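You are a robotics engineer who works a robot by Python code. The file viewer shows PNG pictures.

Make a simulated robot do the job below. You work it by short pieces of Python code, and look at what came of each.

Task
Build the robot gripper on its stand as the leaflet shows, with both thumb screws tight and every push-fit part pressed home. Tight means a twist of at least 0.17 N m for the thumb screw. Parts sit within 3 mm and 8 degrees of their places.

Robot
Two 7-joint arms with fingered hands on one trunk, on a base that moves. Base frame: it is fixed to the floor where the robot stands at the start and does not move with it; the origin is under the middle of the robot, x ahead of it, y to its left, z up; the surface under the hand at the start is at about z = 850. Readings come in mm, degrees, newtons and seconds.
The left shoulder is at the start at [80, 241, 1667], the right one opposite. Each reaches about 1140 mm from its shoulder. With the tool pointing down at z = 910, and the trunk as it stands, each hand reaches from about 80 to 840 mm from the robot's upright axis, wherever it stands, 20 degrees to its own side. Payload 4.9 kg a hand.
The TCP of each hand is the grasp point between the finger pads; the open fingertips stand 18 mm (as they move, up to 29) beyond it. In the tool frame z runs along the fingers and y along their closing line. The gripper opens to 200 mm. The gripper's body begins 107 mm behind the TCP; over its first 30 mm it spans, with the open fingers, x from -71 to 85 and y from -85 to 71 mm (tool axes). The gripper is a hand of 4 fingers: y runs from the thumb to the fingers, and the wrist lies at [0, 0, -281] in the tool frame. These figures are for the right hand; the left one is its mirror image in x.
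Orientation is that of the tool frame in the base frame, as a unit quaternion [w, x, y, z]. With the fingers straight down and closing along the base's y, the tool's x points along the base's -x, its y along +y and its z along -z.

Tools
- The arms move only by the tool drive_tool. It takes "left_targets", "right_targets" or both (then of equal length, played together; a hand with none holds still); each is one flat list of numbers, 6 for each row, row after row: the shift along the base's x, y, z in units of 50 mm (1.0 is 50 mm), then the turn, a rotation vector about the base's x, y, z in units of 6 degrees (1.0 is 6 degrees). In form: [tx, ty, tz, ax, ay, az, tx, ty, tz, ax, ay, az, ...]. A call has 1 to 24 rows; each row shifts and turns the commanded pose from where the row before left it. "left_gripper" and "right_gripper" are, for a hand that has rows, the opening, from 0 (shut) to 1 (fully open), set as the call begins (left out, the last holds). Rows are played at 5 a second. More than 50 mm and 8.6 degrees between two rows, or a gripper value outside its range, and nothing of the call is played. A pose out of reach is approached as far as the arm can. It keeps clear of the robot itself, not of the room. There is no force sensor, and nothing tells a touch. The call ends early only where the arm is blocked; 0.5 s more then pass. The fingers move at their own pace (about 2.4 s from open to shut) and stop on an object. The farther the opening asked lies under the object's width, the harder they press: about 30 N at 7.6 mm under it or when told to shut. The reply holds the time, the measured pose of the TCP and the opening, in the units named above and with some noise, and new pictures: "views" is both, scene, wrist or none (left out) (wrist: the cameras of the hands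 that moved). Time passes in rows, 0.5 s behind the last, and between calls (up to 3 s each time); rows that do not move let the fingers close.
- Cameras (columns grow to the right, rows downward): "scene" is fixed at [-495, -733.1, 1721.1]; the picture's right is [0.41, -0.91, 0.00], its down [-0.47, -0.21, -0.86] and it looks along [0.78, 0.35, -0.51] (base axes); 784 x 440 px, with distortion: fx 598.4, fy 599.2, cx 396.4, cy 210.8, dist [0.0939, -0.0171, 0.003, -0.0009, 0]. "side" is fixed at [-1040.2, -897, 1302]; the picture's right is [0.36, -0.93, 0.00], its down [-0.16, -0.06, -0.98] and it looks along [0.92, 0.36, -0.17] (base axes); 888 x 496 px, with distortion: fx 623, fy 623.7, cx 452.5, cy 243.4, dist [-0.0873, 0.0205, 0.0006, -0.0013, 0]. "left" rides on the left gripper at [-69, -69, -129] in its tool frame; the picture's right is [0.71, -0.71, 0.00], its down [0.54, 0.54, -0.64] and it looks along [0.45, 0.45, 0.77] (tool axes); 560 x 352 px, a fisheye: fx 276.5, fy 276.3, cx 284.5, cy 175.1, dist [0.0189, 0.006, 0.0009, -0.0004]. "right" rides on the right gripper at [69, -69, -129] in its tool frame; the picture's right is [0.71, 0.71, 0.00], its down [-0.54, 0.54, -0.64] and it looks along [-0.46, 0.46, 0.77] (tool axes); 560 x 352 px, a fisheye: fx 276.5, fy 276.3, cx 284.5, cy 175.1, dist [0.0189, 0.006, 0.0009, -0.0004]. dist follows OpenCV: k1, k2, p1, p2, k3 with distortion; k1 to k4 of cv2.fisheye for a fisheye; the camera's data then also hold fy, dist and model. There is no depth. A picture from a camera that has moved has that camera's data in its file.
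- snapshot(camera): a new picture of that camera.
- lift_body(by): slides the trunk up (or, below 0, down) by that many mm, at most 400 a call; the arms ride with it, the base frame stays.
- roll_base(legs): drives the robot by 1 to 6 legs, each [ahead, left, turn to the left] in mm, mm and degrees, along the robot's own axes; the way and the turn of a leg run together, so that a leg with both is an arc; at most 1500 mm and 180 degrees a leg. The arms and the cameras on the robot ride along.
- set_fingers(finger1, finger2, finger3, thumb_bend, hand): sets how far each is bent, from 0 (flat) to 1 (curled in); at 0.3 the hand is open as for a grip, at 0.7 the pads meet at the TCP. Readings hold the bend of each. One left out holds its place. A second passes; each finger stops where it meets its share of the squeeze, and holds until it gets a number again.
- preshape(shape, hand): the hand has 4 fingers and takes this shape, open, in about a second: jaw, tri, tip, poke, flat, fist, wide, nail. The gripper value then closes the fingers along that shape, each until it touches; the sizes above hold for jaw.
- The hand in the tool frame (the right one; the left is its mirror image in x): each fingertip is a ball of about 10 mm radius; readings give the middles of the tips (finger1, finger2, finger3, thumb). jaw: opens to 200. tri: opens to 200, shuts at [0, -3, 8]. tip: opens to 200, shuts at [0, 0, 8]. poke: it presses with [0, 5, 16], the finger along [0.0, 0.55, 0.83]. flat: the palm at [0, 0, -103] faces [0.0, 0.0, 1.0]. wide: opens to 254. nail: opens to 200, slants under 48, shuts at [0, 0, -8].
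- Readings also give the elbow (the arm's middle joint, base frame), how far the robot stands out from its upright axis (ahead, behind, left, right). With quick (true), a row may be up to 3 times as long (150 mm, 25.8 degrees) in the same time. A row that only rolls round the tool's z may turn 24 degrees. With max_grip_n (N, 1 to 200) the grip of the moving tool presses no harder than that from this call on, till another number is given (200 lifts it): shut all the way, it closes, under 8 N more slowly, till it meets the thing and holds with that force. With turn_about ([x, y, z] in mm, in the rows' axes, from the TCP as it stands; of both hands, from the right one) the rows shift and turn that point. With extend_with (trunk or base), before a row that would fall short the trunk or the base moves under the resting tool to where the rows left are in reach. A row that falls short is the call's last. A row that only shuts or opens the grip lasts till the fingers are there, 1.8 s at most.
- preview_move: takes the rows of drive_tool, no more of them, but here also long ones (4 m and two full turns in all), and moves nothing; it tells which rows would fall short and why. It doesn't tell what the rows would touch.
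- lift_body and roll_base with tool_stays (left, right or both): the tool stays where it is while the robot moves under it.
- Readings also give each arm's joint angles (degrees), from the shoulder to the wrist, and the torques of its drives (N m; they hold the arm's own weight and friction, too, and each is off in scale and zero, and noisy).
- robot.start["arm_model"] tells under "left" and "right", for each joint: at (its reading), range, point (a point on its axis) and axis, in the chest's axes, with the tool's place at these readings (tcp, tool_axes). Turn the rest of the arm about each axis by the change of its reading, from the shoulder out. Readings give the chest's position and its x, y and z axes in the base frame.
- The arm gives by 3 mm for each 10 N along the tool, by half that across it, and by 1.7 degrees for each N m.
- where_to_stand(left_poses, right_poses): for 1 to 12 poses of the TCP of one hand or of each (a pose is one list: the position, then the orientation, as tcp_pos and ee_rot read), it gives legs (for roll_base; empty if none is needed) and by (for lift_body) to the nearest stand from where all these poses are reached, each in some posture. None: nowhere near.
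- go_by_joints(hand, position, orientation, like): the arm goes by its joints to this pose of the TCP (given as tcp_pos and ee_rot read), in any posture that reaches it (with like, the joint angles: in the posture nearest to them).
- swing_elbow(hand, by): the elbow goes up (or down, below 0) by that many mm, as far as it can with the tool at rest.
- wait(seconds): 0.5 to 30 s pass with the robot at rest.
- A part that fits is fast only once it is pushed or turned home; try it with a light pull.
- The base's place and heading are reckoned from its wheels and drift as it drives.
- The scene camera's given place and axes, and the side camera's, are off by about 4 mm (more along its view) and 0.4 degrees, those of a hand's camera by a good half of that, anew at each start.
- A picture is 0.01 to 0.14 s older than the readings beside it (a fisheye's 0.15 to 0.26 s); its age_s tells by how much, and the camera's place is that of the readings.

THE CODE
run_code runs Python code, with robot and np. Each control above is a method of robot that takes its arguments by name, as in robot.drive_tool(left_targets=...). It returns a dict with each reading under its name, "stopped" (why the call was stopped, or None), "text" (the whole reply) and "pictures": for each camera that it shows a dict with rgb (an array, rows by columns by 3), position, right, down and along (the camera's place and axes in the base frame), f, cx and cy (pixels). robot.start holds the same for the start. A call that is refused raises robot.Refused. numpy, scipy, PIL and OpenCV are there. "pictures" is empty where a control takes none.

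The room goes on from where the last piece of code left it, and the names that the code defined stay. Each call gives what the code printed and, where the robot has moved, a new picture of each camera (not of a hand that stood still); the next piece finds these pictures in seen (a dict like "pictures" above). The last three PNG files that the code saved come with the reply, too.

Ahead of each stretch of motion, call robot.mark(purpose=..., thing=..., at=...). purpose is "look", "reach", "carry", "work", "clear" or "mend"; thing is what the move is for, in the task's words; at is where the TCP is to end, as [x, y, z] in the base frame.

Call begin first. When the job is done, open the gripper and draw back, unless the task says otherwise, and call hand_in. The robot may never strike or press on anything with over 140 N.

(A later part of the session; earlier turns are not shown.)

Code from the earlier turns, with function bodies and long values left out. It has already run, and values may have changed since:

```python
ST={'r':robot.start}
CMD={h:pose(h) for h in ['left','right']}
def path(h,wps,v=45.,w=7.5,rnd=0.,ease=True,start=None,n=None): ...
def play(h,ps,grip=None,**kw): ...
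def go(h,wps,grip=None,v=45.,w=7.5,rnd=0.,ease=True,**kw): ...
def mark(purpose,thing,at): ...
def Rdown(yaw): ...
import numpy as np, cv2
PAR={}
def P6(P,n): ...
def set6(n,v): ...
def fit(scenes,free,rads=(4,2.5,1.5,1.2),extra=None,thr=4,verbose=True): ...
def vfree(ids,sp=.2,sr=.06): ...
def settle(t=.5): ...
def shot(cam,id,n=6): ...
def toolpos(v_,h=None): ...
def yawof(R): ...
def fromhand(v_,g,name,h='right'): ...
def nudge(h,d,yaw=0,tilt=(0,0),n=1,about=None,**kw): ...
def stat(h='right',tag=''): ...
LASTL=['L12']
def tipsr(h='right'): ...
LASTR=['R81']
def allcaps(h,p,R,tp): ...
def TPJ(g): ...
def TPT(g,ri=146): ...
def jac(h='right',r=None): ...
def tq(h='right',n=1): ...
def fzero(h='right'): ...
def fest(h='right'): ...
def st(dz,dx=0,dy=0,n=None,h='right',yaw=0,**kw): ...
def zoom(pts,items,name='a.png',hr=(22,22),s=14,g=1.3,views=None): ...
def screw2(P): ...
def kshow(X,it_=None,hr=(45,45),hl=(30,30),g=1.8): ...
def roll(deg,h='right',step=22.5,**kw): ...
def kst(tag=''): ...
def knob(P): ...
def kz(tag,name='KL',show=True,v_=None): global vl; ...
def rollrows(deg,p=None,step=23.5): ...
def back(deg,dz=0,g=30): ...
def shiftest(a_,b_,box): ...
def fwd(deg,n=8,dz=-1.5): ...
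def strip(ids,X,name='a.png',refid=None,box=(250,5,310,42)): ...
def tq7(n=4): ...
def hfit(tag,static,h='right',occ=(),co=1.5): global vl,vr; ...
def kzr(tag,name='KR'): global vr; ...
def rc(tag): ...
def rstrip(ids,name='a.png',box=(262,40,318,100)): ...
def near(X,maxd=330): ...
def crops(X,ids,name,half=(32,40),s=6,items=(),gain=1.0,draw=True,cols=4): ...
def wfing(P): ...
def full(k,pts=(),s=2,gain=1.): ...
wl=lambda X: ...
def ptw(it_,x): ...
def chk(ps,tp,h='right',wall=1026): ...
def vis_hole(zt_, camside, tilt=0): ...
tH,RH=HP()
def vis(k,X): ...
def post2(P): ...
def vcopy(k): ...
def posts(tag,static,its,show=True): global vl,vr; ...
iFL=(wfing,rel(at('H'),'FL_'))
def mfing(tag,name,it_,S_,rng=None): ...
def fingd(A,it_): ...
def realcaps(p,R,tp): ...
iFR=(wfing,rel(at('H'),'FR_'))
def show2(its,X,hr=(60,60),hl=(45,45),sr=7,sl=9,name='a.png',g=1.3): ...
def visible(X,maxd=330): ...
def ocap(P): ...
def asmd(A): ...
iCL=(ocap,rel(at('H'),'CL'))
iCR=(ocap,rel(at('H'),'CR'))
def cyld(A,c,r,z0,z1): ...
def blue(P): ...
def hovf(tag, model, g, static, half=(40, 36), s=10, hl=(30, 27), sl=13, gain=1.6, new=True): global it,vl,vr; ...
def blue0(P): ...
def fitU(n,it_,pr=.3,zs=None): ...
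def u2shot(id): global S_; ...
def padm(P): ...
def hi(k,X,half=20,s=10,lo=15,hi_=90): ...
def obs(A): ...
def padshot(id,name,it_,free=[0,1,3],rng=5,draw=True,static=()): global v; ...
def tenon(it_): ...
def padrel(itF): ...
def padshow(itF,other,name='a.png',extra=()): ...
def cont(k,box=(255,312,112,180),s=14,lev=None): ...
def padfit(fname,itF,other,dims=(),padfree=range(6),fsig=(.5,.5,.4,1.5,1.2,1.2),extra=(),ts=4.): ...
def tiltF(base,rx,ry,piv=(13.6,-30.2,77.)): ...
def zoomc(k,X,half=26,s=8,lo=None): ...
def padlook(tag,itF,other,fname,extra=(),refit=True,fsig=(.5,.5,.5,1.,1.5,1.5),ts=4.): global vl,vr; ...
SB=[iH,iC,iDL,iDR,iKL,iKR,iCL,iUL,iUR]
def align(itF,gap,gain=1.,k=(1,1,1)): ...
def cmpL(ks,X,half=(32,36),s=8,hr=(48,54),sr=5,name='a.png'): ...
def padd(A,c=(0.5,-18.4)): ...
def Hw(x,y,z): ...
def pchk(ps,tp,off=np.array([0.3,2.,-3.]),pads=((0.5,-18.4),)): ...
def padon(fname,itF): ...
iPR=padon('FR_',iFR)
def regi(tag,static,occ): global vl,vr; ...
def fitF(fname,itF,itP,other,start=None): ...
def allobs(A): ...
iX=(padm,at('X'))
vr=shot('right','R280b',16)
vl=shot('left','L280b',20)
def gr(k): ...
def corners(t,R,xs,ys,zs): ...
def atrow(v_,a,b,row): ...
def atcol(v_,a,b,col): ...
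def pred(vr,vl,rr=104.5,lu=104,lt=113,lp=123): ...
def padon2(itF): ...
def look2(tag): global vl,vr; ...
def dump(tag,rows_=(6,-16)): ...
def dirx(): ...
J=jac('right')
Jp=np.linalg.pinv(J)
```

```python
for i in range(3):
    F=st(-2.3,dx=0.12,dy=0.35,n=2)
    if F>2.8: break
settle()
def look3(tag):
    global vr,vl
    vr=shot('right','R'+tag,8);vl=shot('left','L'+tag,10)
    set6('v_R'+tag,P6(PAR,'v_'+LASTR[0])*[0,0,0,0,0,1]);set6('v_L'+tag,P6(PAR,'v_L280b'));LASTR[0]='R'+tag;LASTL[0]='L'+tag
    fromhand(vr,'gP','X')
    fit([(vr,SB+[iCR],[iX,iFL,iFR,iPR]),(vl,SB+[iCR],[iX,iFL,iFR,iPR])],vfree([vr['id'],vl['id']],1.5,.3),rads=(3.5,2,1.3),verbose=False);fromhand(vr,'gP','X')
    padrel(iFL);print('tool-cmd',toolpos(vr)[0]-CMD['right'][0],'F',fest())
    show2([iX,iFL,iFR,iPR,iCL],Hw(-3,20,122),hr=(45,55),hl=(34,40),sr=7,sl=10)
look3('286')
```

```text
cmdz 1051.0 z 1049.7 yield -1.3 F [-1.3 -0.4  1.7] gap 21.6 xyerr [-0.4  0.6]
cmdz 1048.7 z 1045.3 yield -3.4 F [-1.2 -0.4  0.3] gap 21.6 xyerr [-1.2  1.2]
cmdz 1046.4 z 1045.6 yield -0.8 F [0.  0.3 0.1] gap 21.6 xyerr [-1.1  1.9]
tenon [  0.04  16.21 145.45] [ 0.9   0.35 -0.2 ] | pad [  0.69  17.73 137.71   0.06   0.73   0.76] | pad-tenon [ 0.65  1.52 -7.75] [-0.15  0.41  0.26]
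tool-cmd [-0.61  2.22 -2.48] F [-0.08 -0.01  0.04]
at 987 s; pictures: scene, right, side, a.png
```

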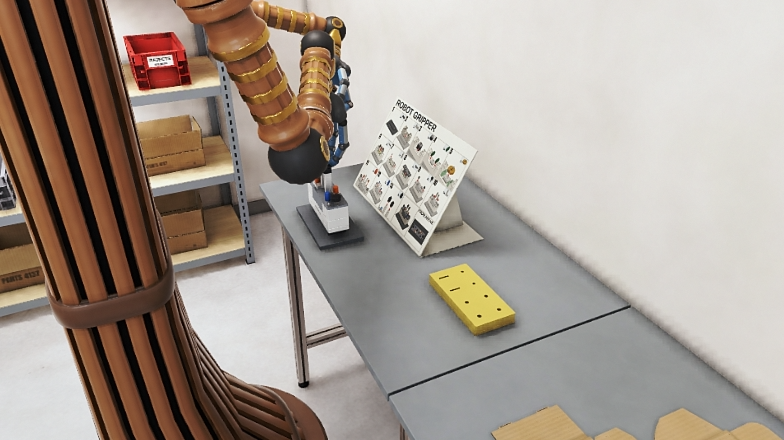

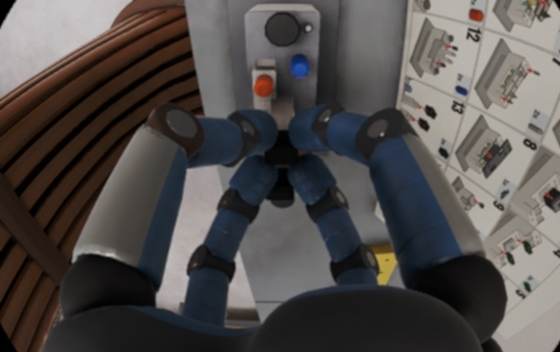

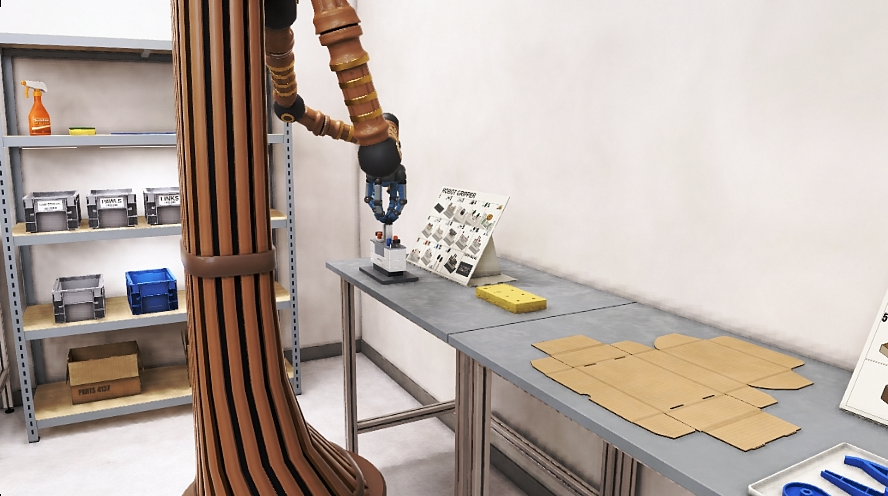

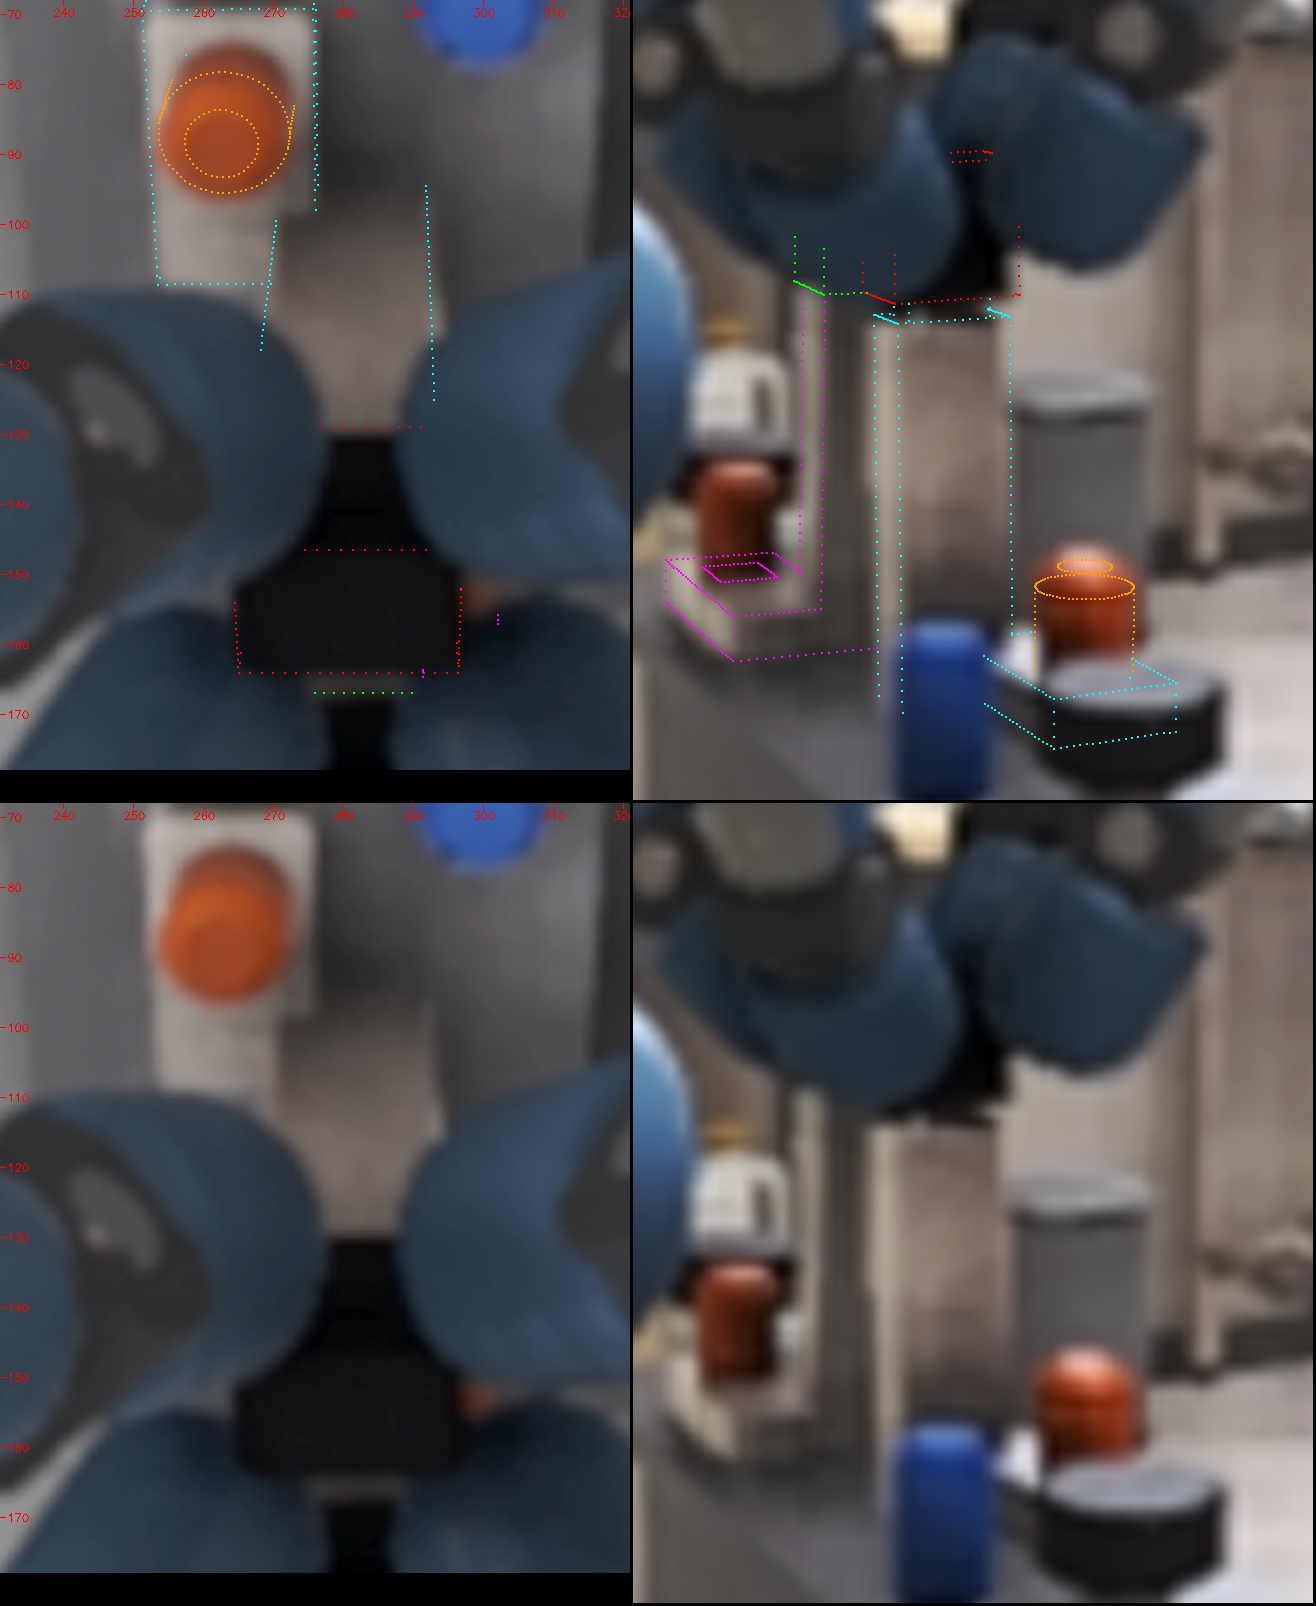

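```python
F=st(-2.5,dx=0.0,dy=0.1,n=2,max_grip_n=25)
for i in range(4):
    F=st(-2.2,dx=-0.15,dy=0.35,n=2)
    if F>11.5: break
settle();tipsr()
look3('287')
```

```text
cmdz 1043.9 z 1043.3 yield -0.6 F [0.1 0.7 1.8] gap 22.3 xyerr [-0.2  1.3]
cmdz 1041.7 z 1042.3 yield 0.6 F [ 0.6 -0.   3.9] gap 21.8 xyerr [-0.2  1.9]
cmdz 1039.5 z 1041.9 yield 2.4 F [ 1.  -0.7  6.7] gap 22.2 xyerr [-0.3  1.7]
cmdz 1037.3 z 1040.8 yield 3.5 F [ 3.3 -0.9  9.9] gap 22.0 xyerr [0.6 2.7]
cmdz 1035.1 z 1039.9 yield 4.8 F [ 3.9 -1.6 13.4] gap 22.0 xyerr [1.5 3. ]
[[6.7, 5.0, 0.5], [-1.9, 12.5, 4.1], [-15.4, 4.2, 5.5], [0.2, -19.8, 6.9]] [0.73, 0.71, 0.7, 0.65] 21.8
tenon [  0.04  16.21 145.45] [ 0.9   0.35 -0.2 ] | pad [  3.88  18.77 131.39   0.14   1.32   1.03] | pad-tenon [  3.84   2.55 -14.07] [0.44 0.66 0.35]
tool-cmd [3.31 1.43 2.48] F [ 4.84 -0.23 12.56]
at 992 s; pictures: scene, right, side, a.png
```

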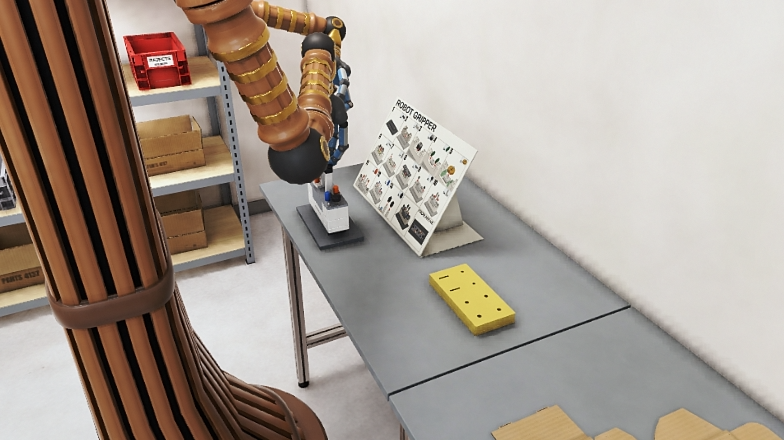

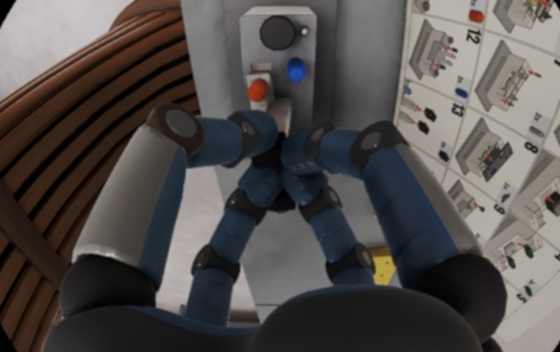

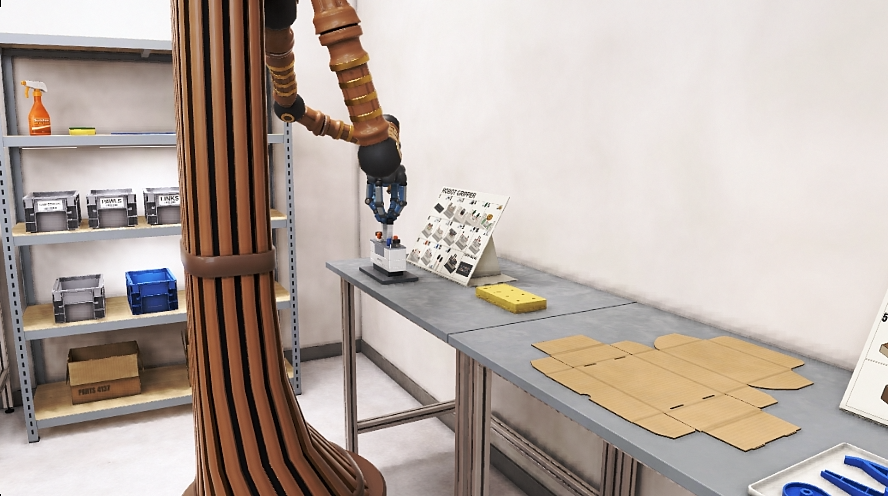

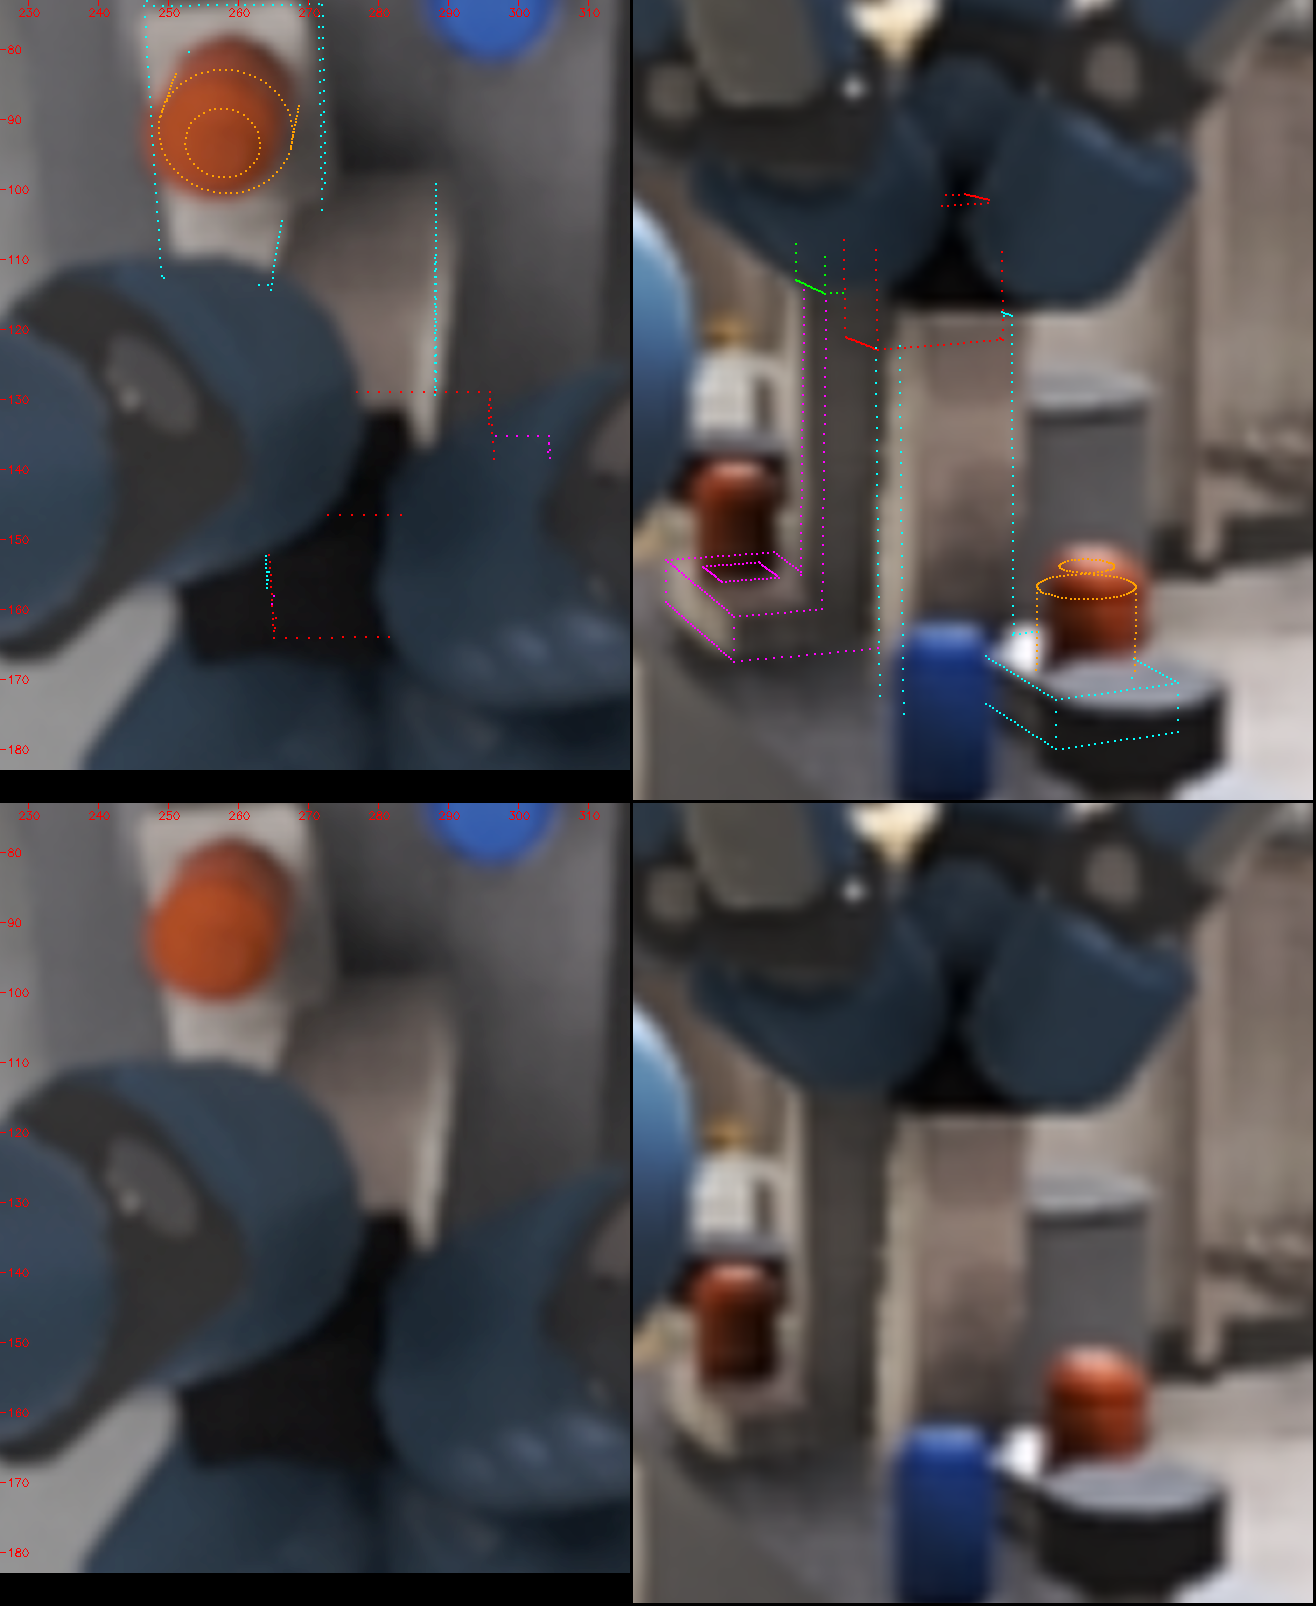

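```python
mark('clear','second pad',CMD['right'][0]+[0.8,0,6])
nudge('right',[0.8,0,6],n=2,grip=29/200,max_grip_n=8);settle();tipsr();print(fest())
vr=shot('right','R288',8);vl=shot('left','L288',10)
set6('v_R288',P6(PAR,'v_R286')*[0,0,0,0,0,1]);set6('v_L288',P6(PAR,'v_L280b'));LASTR[0]='R288';LASTL[0]='L288'
PAR['pgap']=0.;iPL=padon('FL_',iFL)
fit([(vr,SB+[iCR],[iPL,iFL,iFR,iPR]),(vl,SB+[iCR],[iPL,iFL,iFR,iPR])],vfree([vr['id'],vl['id']],1.5,.3),rads=(3.5,2,1.3),verbose=False)
print('tool',((toolpos(vr)[0]-tH)@RH).round(2),'tool-cmd',(toolpos(vr)[0]-CMD['right'][0]).round(2))
keepFL=P6(PAR,'FL_').copy()
fitF('FL_',iFL,iPL,[iFR,iPR])
show2([iPL,iFL,iFR,iPR,iCL],Hw(-3,20,122),hr=(45,55),hl=(34,40),sr=7,sl=10)
```

```text
[[10.2, 4.3, 2.2], [-1.6, 14.4, 3.3], [-18.2, 4.3, 4.6], [0.1, -21.9, 7.1]] [0.72, 0.7, 0.68, 0.64] 28.5
[-0.64 -0.1  -0.33]
tool [  2.86  18.24 154.62] tool-cmd [-0.23  2.52 -2.44]
[-13.4   36.87  77.87   1.66  -0.32  -5.61] tenon [ -6.1  18.6 147.4] z axis [-0.1   0.01  0.99]
at 993 s; pictures: scene, right, side, a.png
```

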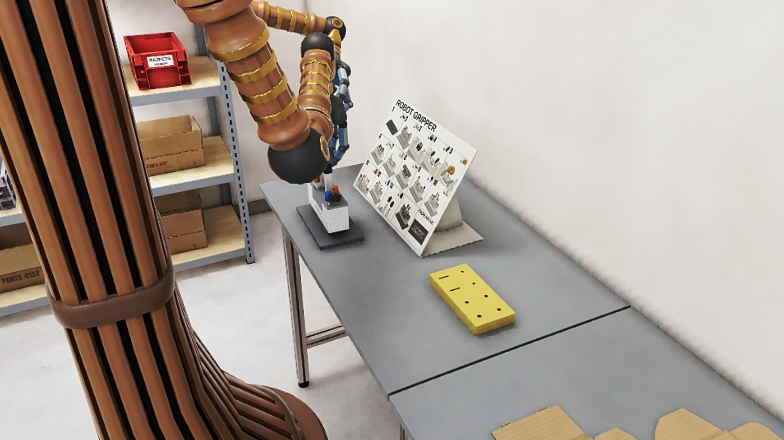

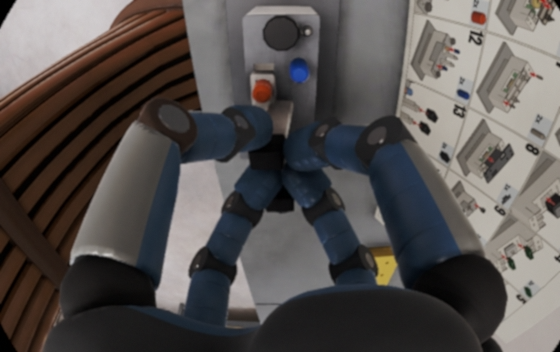

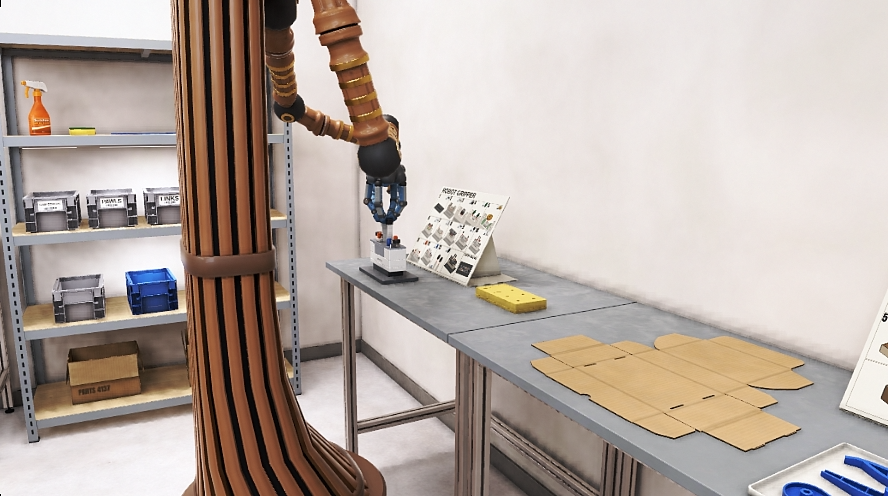

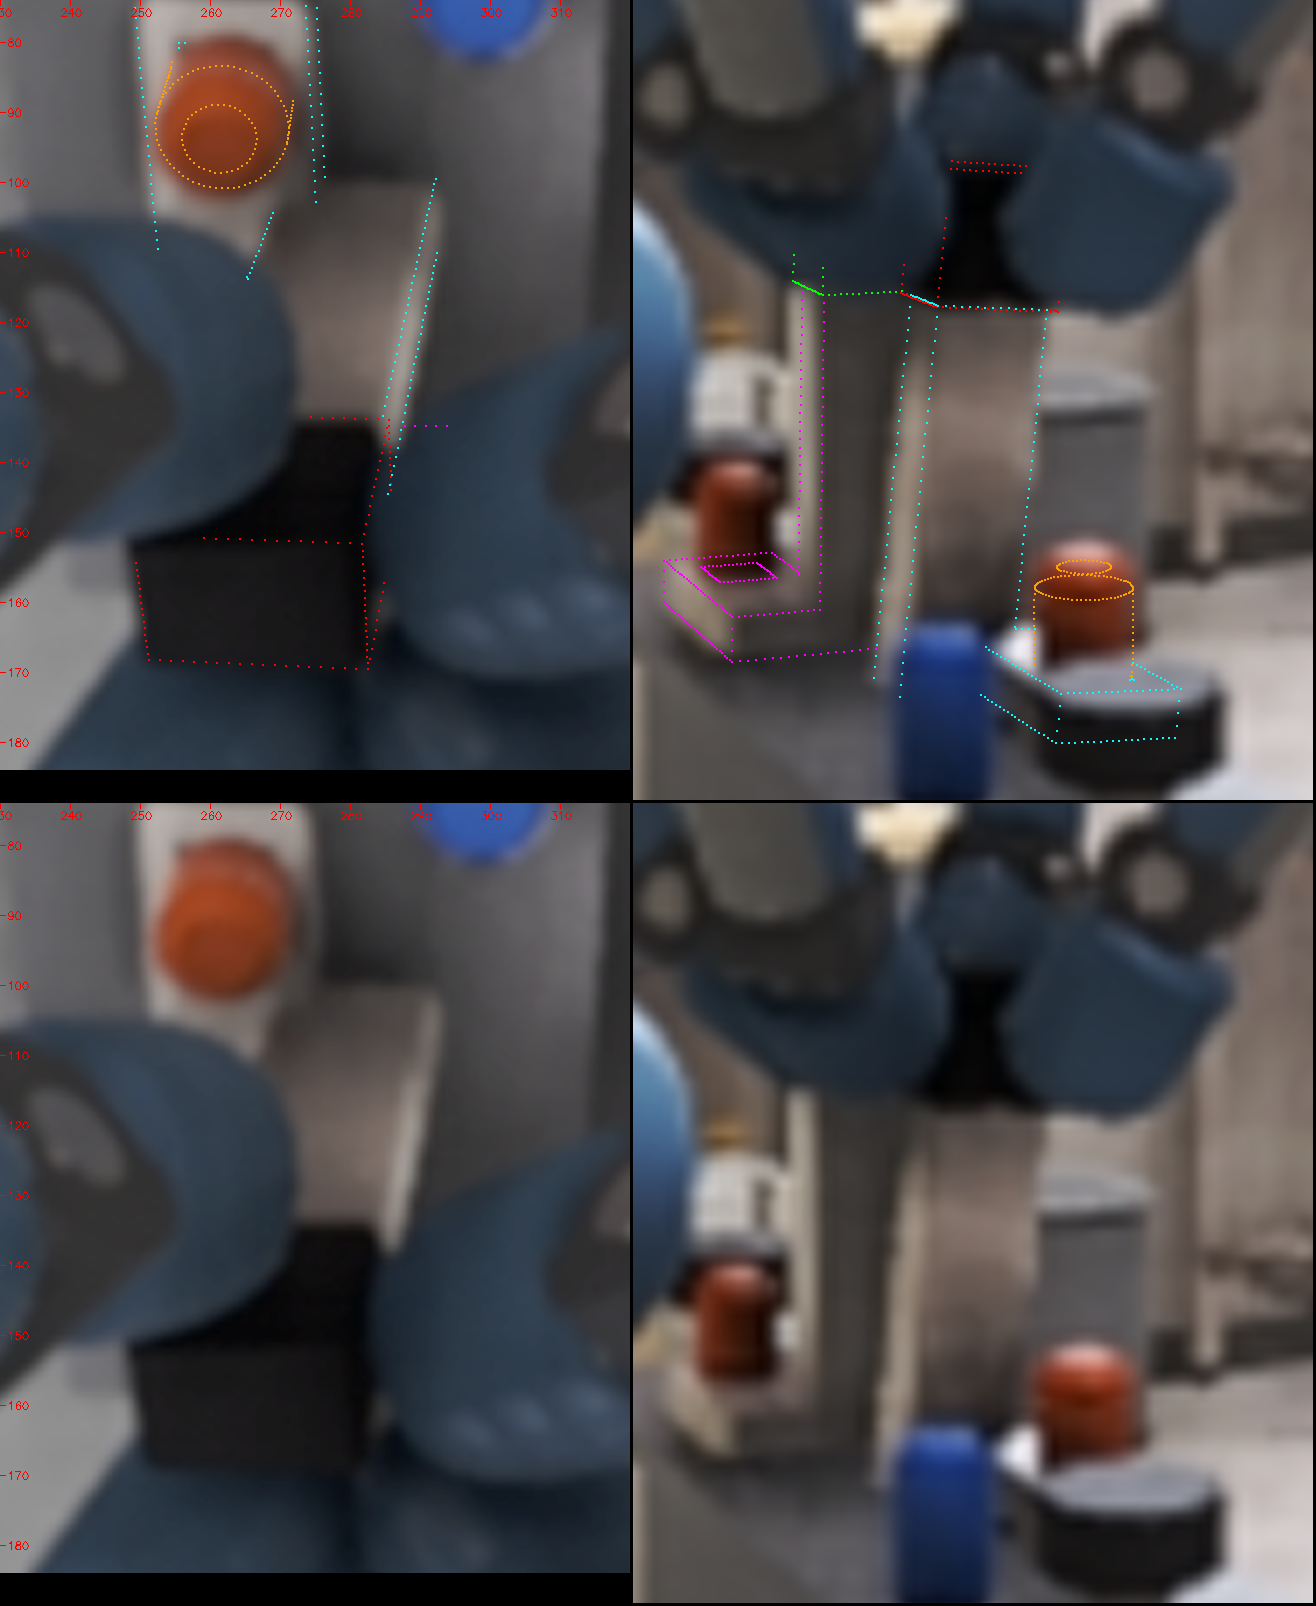

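```python
p0=CMD['right'][0].copy()
mark('clear','second pad',p0+[2,1,30])
go('right',[(p0+[2,1,16],None)],v=5,grip=34/200,ease=False)
go('right',[(p0+[0,1,30],None)],v=7,grip=60/200,ease=False);settle();tipsr()
regi('289',SB+[iCR],[iPL,iFL,iFR,iPR])
fitF('FL_',iFL,iPL,[iFR,iPR],(P6(PAR,'FL_')+keepFL)/2)
fitF('FR_',iFR,iPR,[iFL,iPL])
show2([iPL,iFL,iFR,iPR,iCL],Hw(-3,20,122),hr=(50,60),hl=(34,40),sr=7,sl=10)
```

```text
[[39.5, 0.5, 8.6], [0.2, 40.5, 7.8], [-39.2, -0.4, 7.7], [0.3, -40.2, 7.6]] [0.58, 0.58, 0.58, 0.58] 60.5
tool [  3.5   18.36 182.88] tool-cmd [ 0.41  1.62 -4.18]
[-13.49  36.83  78.38   1.33   6.15   2.86] tenon [  3.8  10.9 143.6] z axis [ 0.05 -0.11  0.99]
[ 13.45 -35.92  76.9  181.26  -0.66  -0.04] tenon [ -0.5 -16.3 145.1] z axis [-0.    0.01  1.  ]
at 996 s; pictures: scene, right, side, a.png
```

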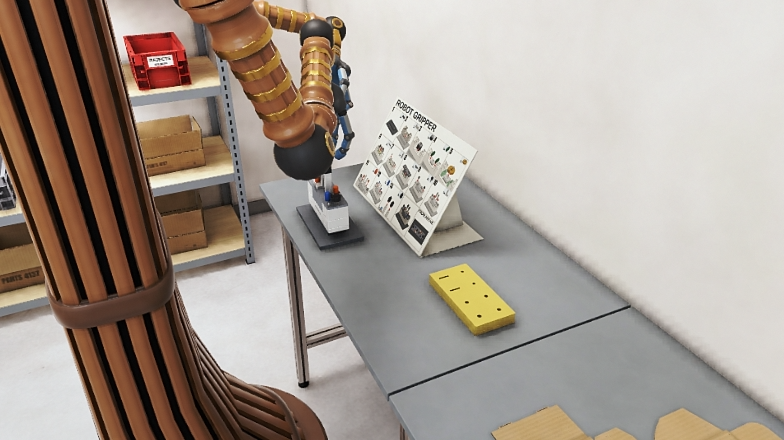

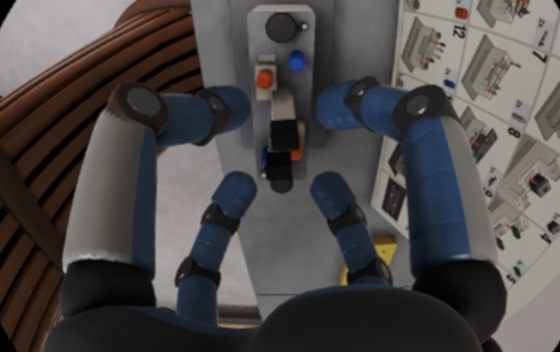

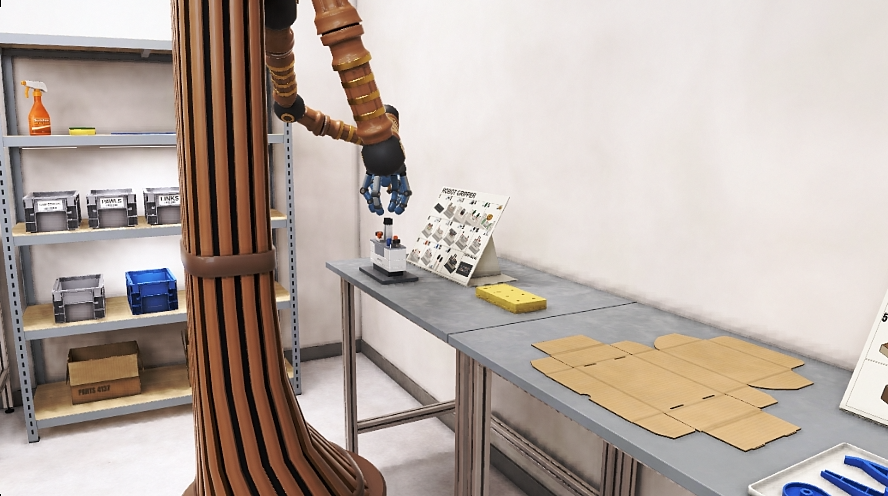

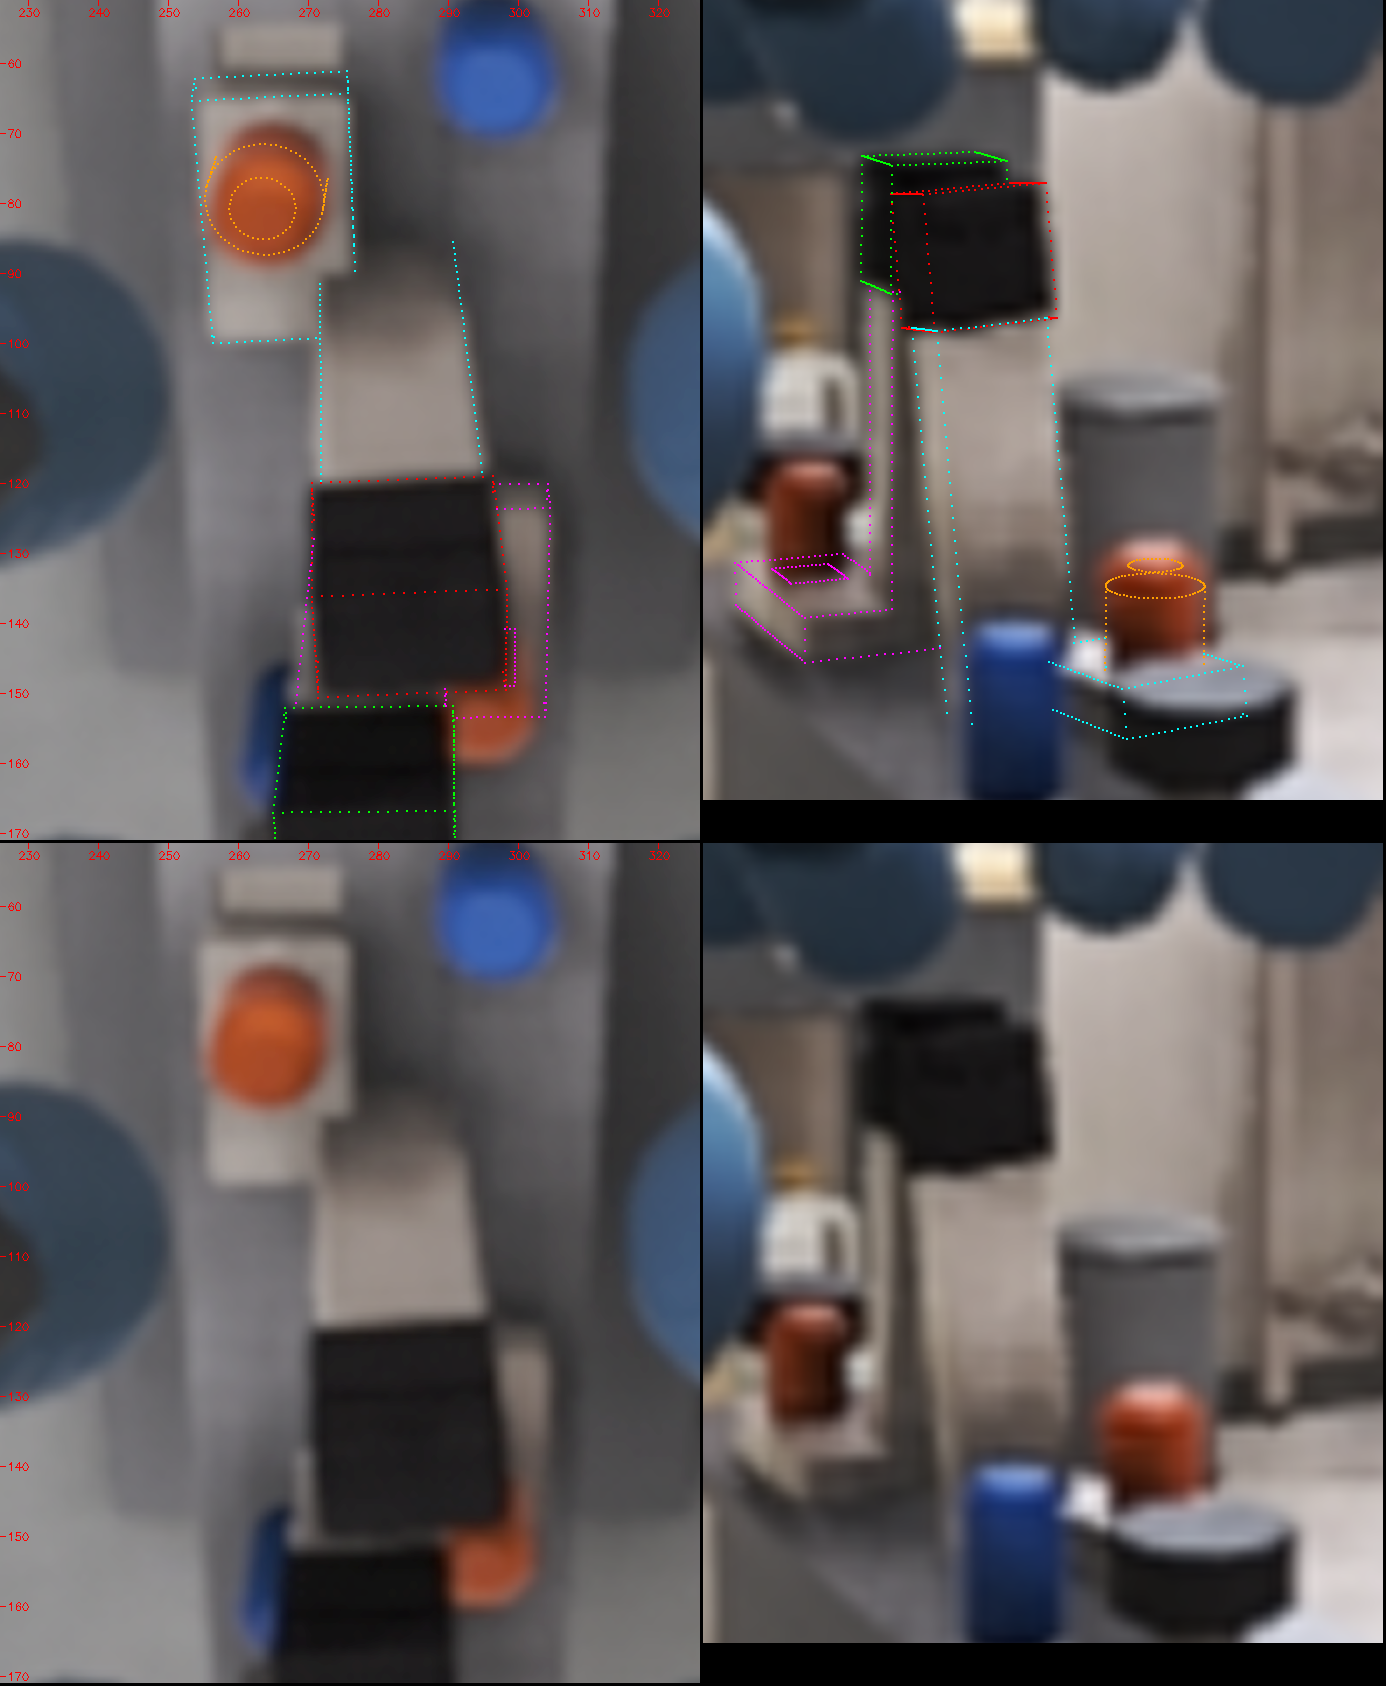

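```python
print(P6(PAR,'CL'))
OFF=np.array([-0.2,2.2,-3.])
p0,R0=CMD['right']
print('preshape:');chk([(p0,R0)],TPT(200,146));A=allcaps('right',p0+OFF,R0,TPT(200,146));print(min(allobs(A).values()))
pA=Hw(-14,39,181)-OFF;pB=Hw(-13.6,37.0,124)-OFF
ps=path('right',[(pA,Rdown(20))],v=10,w=6.5);print(len(ps))
for i,(p_,R_) in enumerate(ps):
    g_=max(0,200-17*(i-1));print(i,round(yawof(R_)),g_,end=' ');chk([(p_,R_)],TPT(min(200,g_),146))
ps2=path('right',[(pB,None)],v=14,start=ps[-1]);print(len(ps2))
chk(ps2,TPT(0,146));pchk(ps2,TPT(0,131),OFF,pads=((0,-16),(0,16.3),(3.8,10.9)));pchk(ps2[-1:],TPT(0,116),OFF+[0,0,-8],pads=((0,-16),(0,16.3)))
```

```text
[-13.39  36.76  84.22   0.     0.     0.  ]
preshape:
clear leaflet 129 wall 367 other hand 60
72.58333235830581
12
0 -44 217 clear leaflet 134 wall 373 other hand 53
1 -38 200 clear leaflet 140 wall 387 other hand 43
2 -31 183 clear leaflet 141 wall 391 other hand 38
3 -25 166 clear leaflet 144 wall 394 other hand 41
4 -18 149 clear leaflet 149 wall 392 other hand 44
5 -12 132 clear leaflet 155 wall 393 other hand 42
6 -5 115 clear leaflet 162 wall 395 other hand 47
7 1 98 clear leaflet 170 wall 400 other hand 57
8 7 81 clear leaflet 179 wall 406 other hand 70
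9 14 64 clear leaflet 187 wall 414 other hand 86
10 18 47 clear leaflet 193 wall 422 other hand 97
11 20 30 clear leaflet 196 wall 429 other hand 101
6
clear leaflet 168 wall 438 other hand 102
{'kL': np.float64(20.9), 'kR': np.float64(28.7), 'cL': np.float64(5.8), 'cR': np.float64(43.3), 'uL': np.float64(12.2), 'uR': np.float64(52.2), 'fL': np.float64(10.4), 'fR': np.float64(34.7), 'cov': np.float64(32.6), 'std': np.float64(127.0), 'pad0': np.float64(32.8), 'pad1': np.float64(6.6), 'pad2': np.float64(12.6)}
{'kL': np.float64(16.6), 'kR': np.float64(12.2), 'cL': np.float64(-1.6), 'cR': np.float64(22.2), 'uL': np.float64(5.4), 'uR': np.float64(33.6), 'fL': np.float64(9.6), 'fR': np.float64(28.3), 'cov': np.float64(24.6), 'std': np.float64(119.0), 'pad0': np.float64(19.5), 'pad1': np.float64(11.4)}
at 996 s; pictures: none, as the robot has not moved
```

```python
mark('mend','left orange cap',pB)
ST['r']=robot.preshape(shape='tip',hand='right')
play('right',ps,grip=0,max_grip_n=40);print(ST['r']['right_finger_gap'])
assert ST['r']['right_finger_gap']<25
play('right',ps2);settle();tipsr();fzero()
regi('290',SB+[iCR,iFR,iPR],[iPL,iFL,iCL])
fitF('FL_',iFL,iPL,[iFR,iPR])
show2([iPL,iFL,iFR,iPR,iCL],Hw(-8,30,112),hr=(55,60),hl=(38,40),sr=7,sl=10)
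```

```text
137.0
Traceback (most recent call last):
  File "code454", line 4, in <module>
    assert ST['r']['right_finger_gap']<25
           ^^^^^^^^^^^^^^^^^^^^^^^^^^^^^^
AssertionError
at 1000 s; pictures: scene, right, side
```

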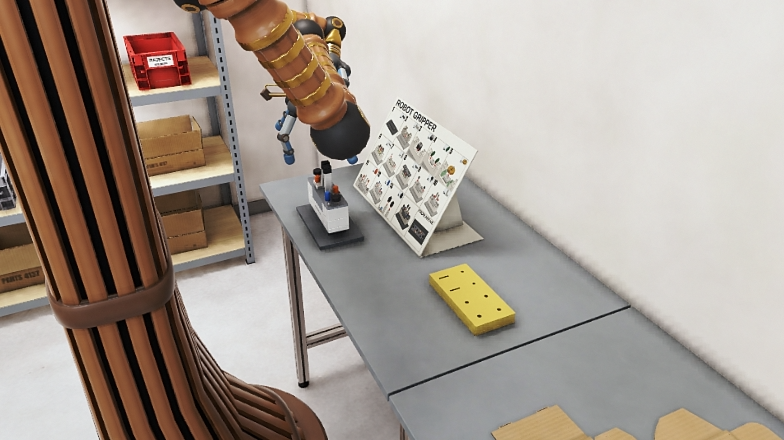

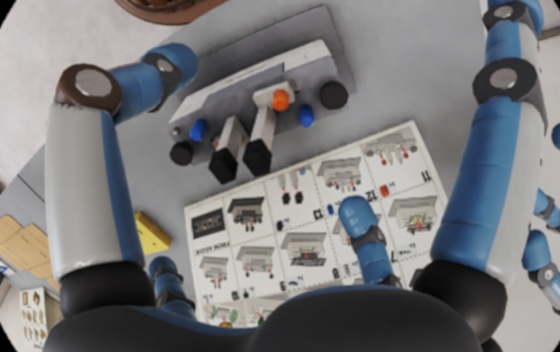

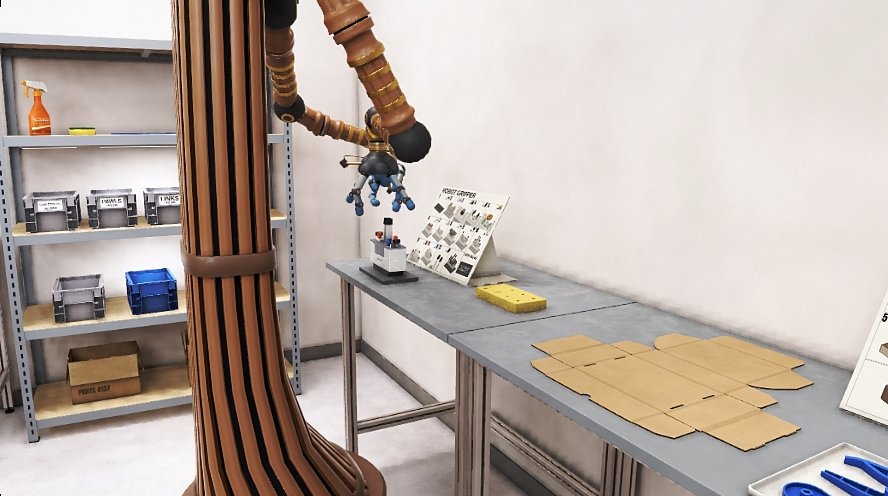

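```python
print(ST['r']['text'][-1500:])
settle();tipsr();stat()
```

```text
time_s: 999.7
left_tcp_pos: [919.9, 128.2, 1087.8]
left_ee_rot: [-0.449, -0.498, 0.737, 0.089]
left_finger_gap: 70.5
left_shape: jaw
left_bend: [0.56, 0.56, 0.56, 0.56]
left_fingertips: [[-44.0, 0.5, 8.0], [-0.4, 45.0, 7.2], [45.0, 0.4, 8.8], [0.1, -43.9, 8.0]]
left_joint angles: [-101.5, -53.5, 81.3, 73.4, 104.7, -98.2, -162.4]
left_joint torques: [1.45, -24.89, 9.06, 7.65, 1.34, -1.06, -0.02]
left_elbow: [818.1, 458.3, 1396.9]
right_tcp_pos: [716.2, 43.5, 1066.1]
right_ee_rot: [0.001, 0.817, 0.577, -0.001]
right_finger_gap: 137.0
right_shape: tip
right_bend: [0.0, 0.44, 0.0, 0.42]
right_fingertips: [[146.4, 0.7, -13.2], [0.5, 75.2, 8.8], [-145.4, 0.2, -13.7], [0.3, -80.4, 8.1]]
right_joint angles: [2.0, 30.0, -79.0, 99.9, 30.1, -104.1, 62.5]
right_joint torques: [0.75, 19.65, 7.9, 6.08, -0.18, -0.27, -0.19]
right_elbow: [397.4, -219.7, 1280.9]
right joints allow a turn about the tool's z of: [130.0, -270.0]
trunk travel left (down, up): [-685.0, 155.0]
robot x, y, heading: [295.6, 140.4, -40.3]
stands out: [642.0, 300.0, 685.0, 317.0]
chest position: [303.2, 141.5, 1666.2]
chest axes: [[0.761, -0.6487, -0.0034], [0.6487, 0.761, -0.0027], [0.0043, -0.0001, 1.0]]
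[[146.4, 0.7, -13.2], [0.4, 26.9, 9.1], [-145.4, 0.2, -13.7], [0.1, -32.4, 8.8]] [0.0, 0.63, 0.0, 0.61] 38.2
 t 1002.7 cmd [ 521.48  491.4  1068.07] err [-0.88  2.22 -1.87] rot [-0.1 -0.1  0.4] gap 38.2 tq [ 0.54 19.86  7.67  6.15 -0.27 -0.1  -0.27]
at 1003 s; pictures: scene, right, side
```

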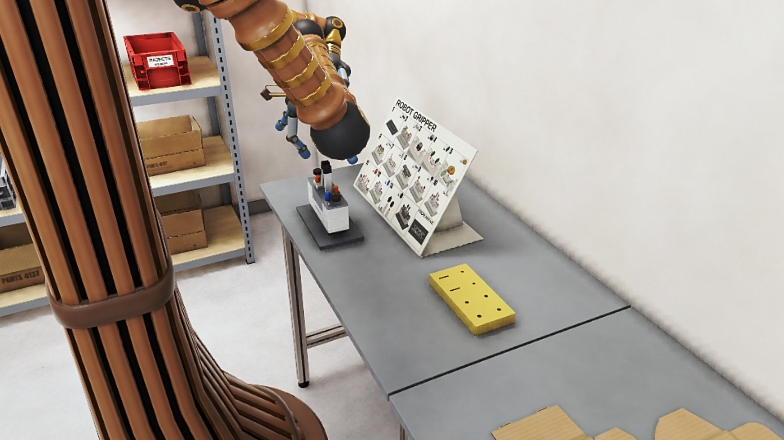

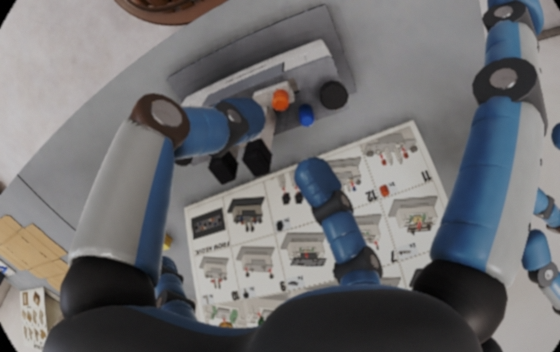

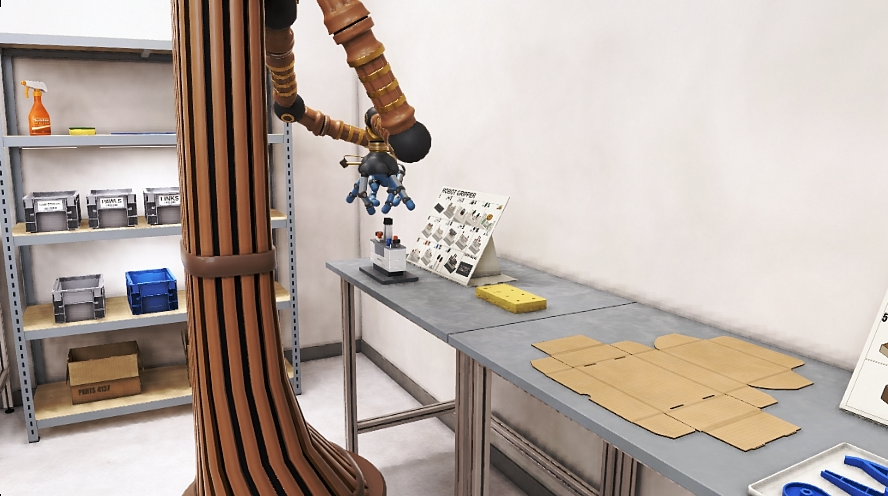

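```python
play('right',ps2);settle();tipsr();fzero()
regi('290',SB+[iCR,iFR,iPR],[iPL,iFL,iCL])
fitF('FL_',iFL,iPL,[iFR,iPR])
show2([iPL,iFL,iFR,iPR,iCL],Hw(-8,30,112),hr=(55,60),hl=(38,40),sr=7,sl=10)
```

```text
[[116.1, -0.2, 6.3], [0.0, 4.6, 7.2], [-117.3, 0.1, 5.6], [-0.6, -8.5, 7.6]] [0.26, 0.71, 0.24, 0.7] 0.1
tool [-12.83  37.36 124.39] tool-cmd [ 0.59  2.53 -2.61]
[-13.19  36.3   77.96  -0.95   5.39   3.54] tenon [  4.1  10.7 143.3] z axis [ 0.06 -0.09  0.99]
at 1006 s; pictures: scene, right, side, a.png
```

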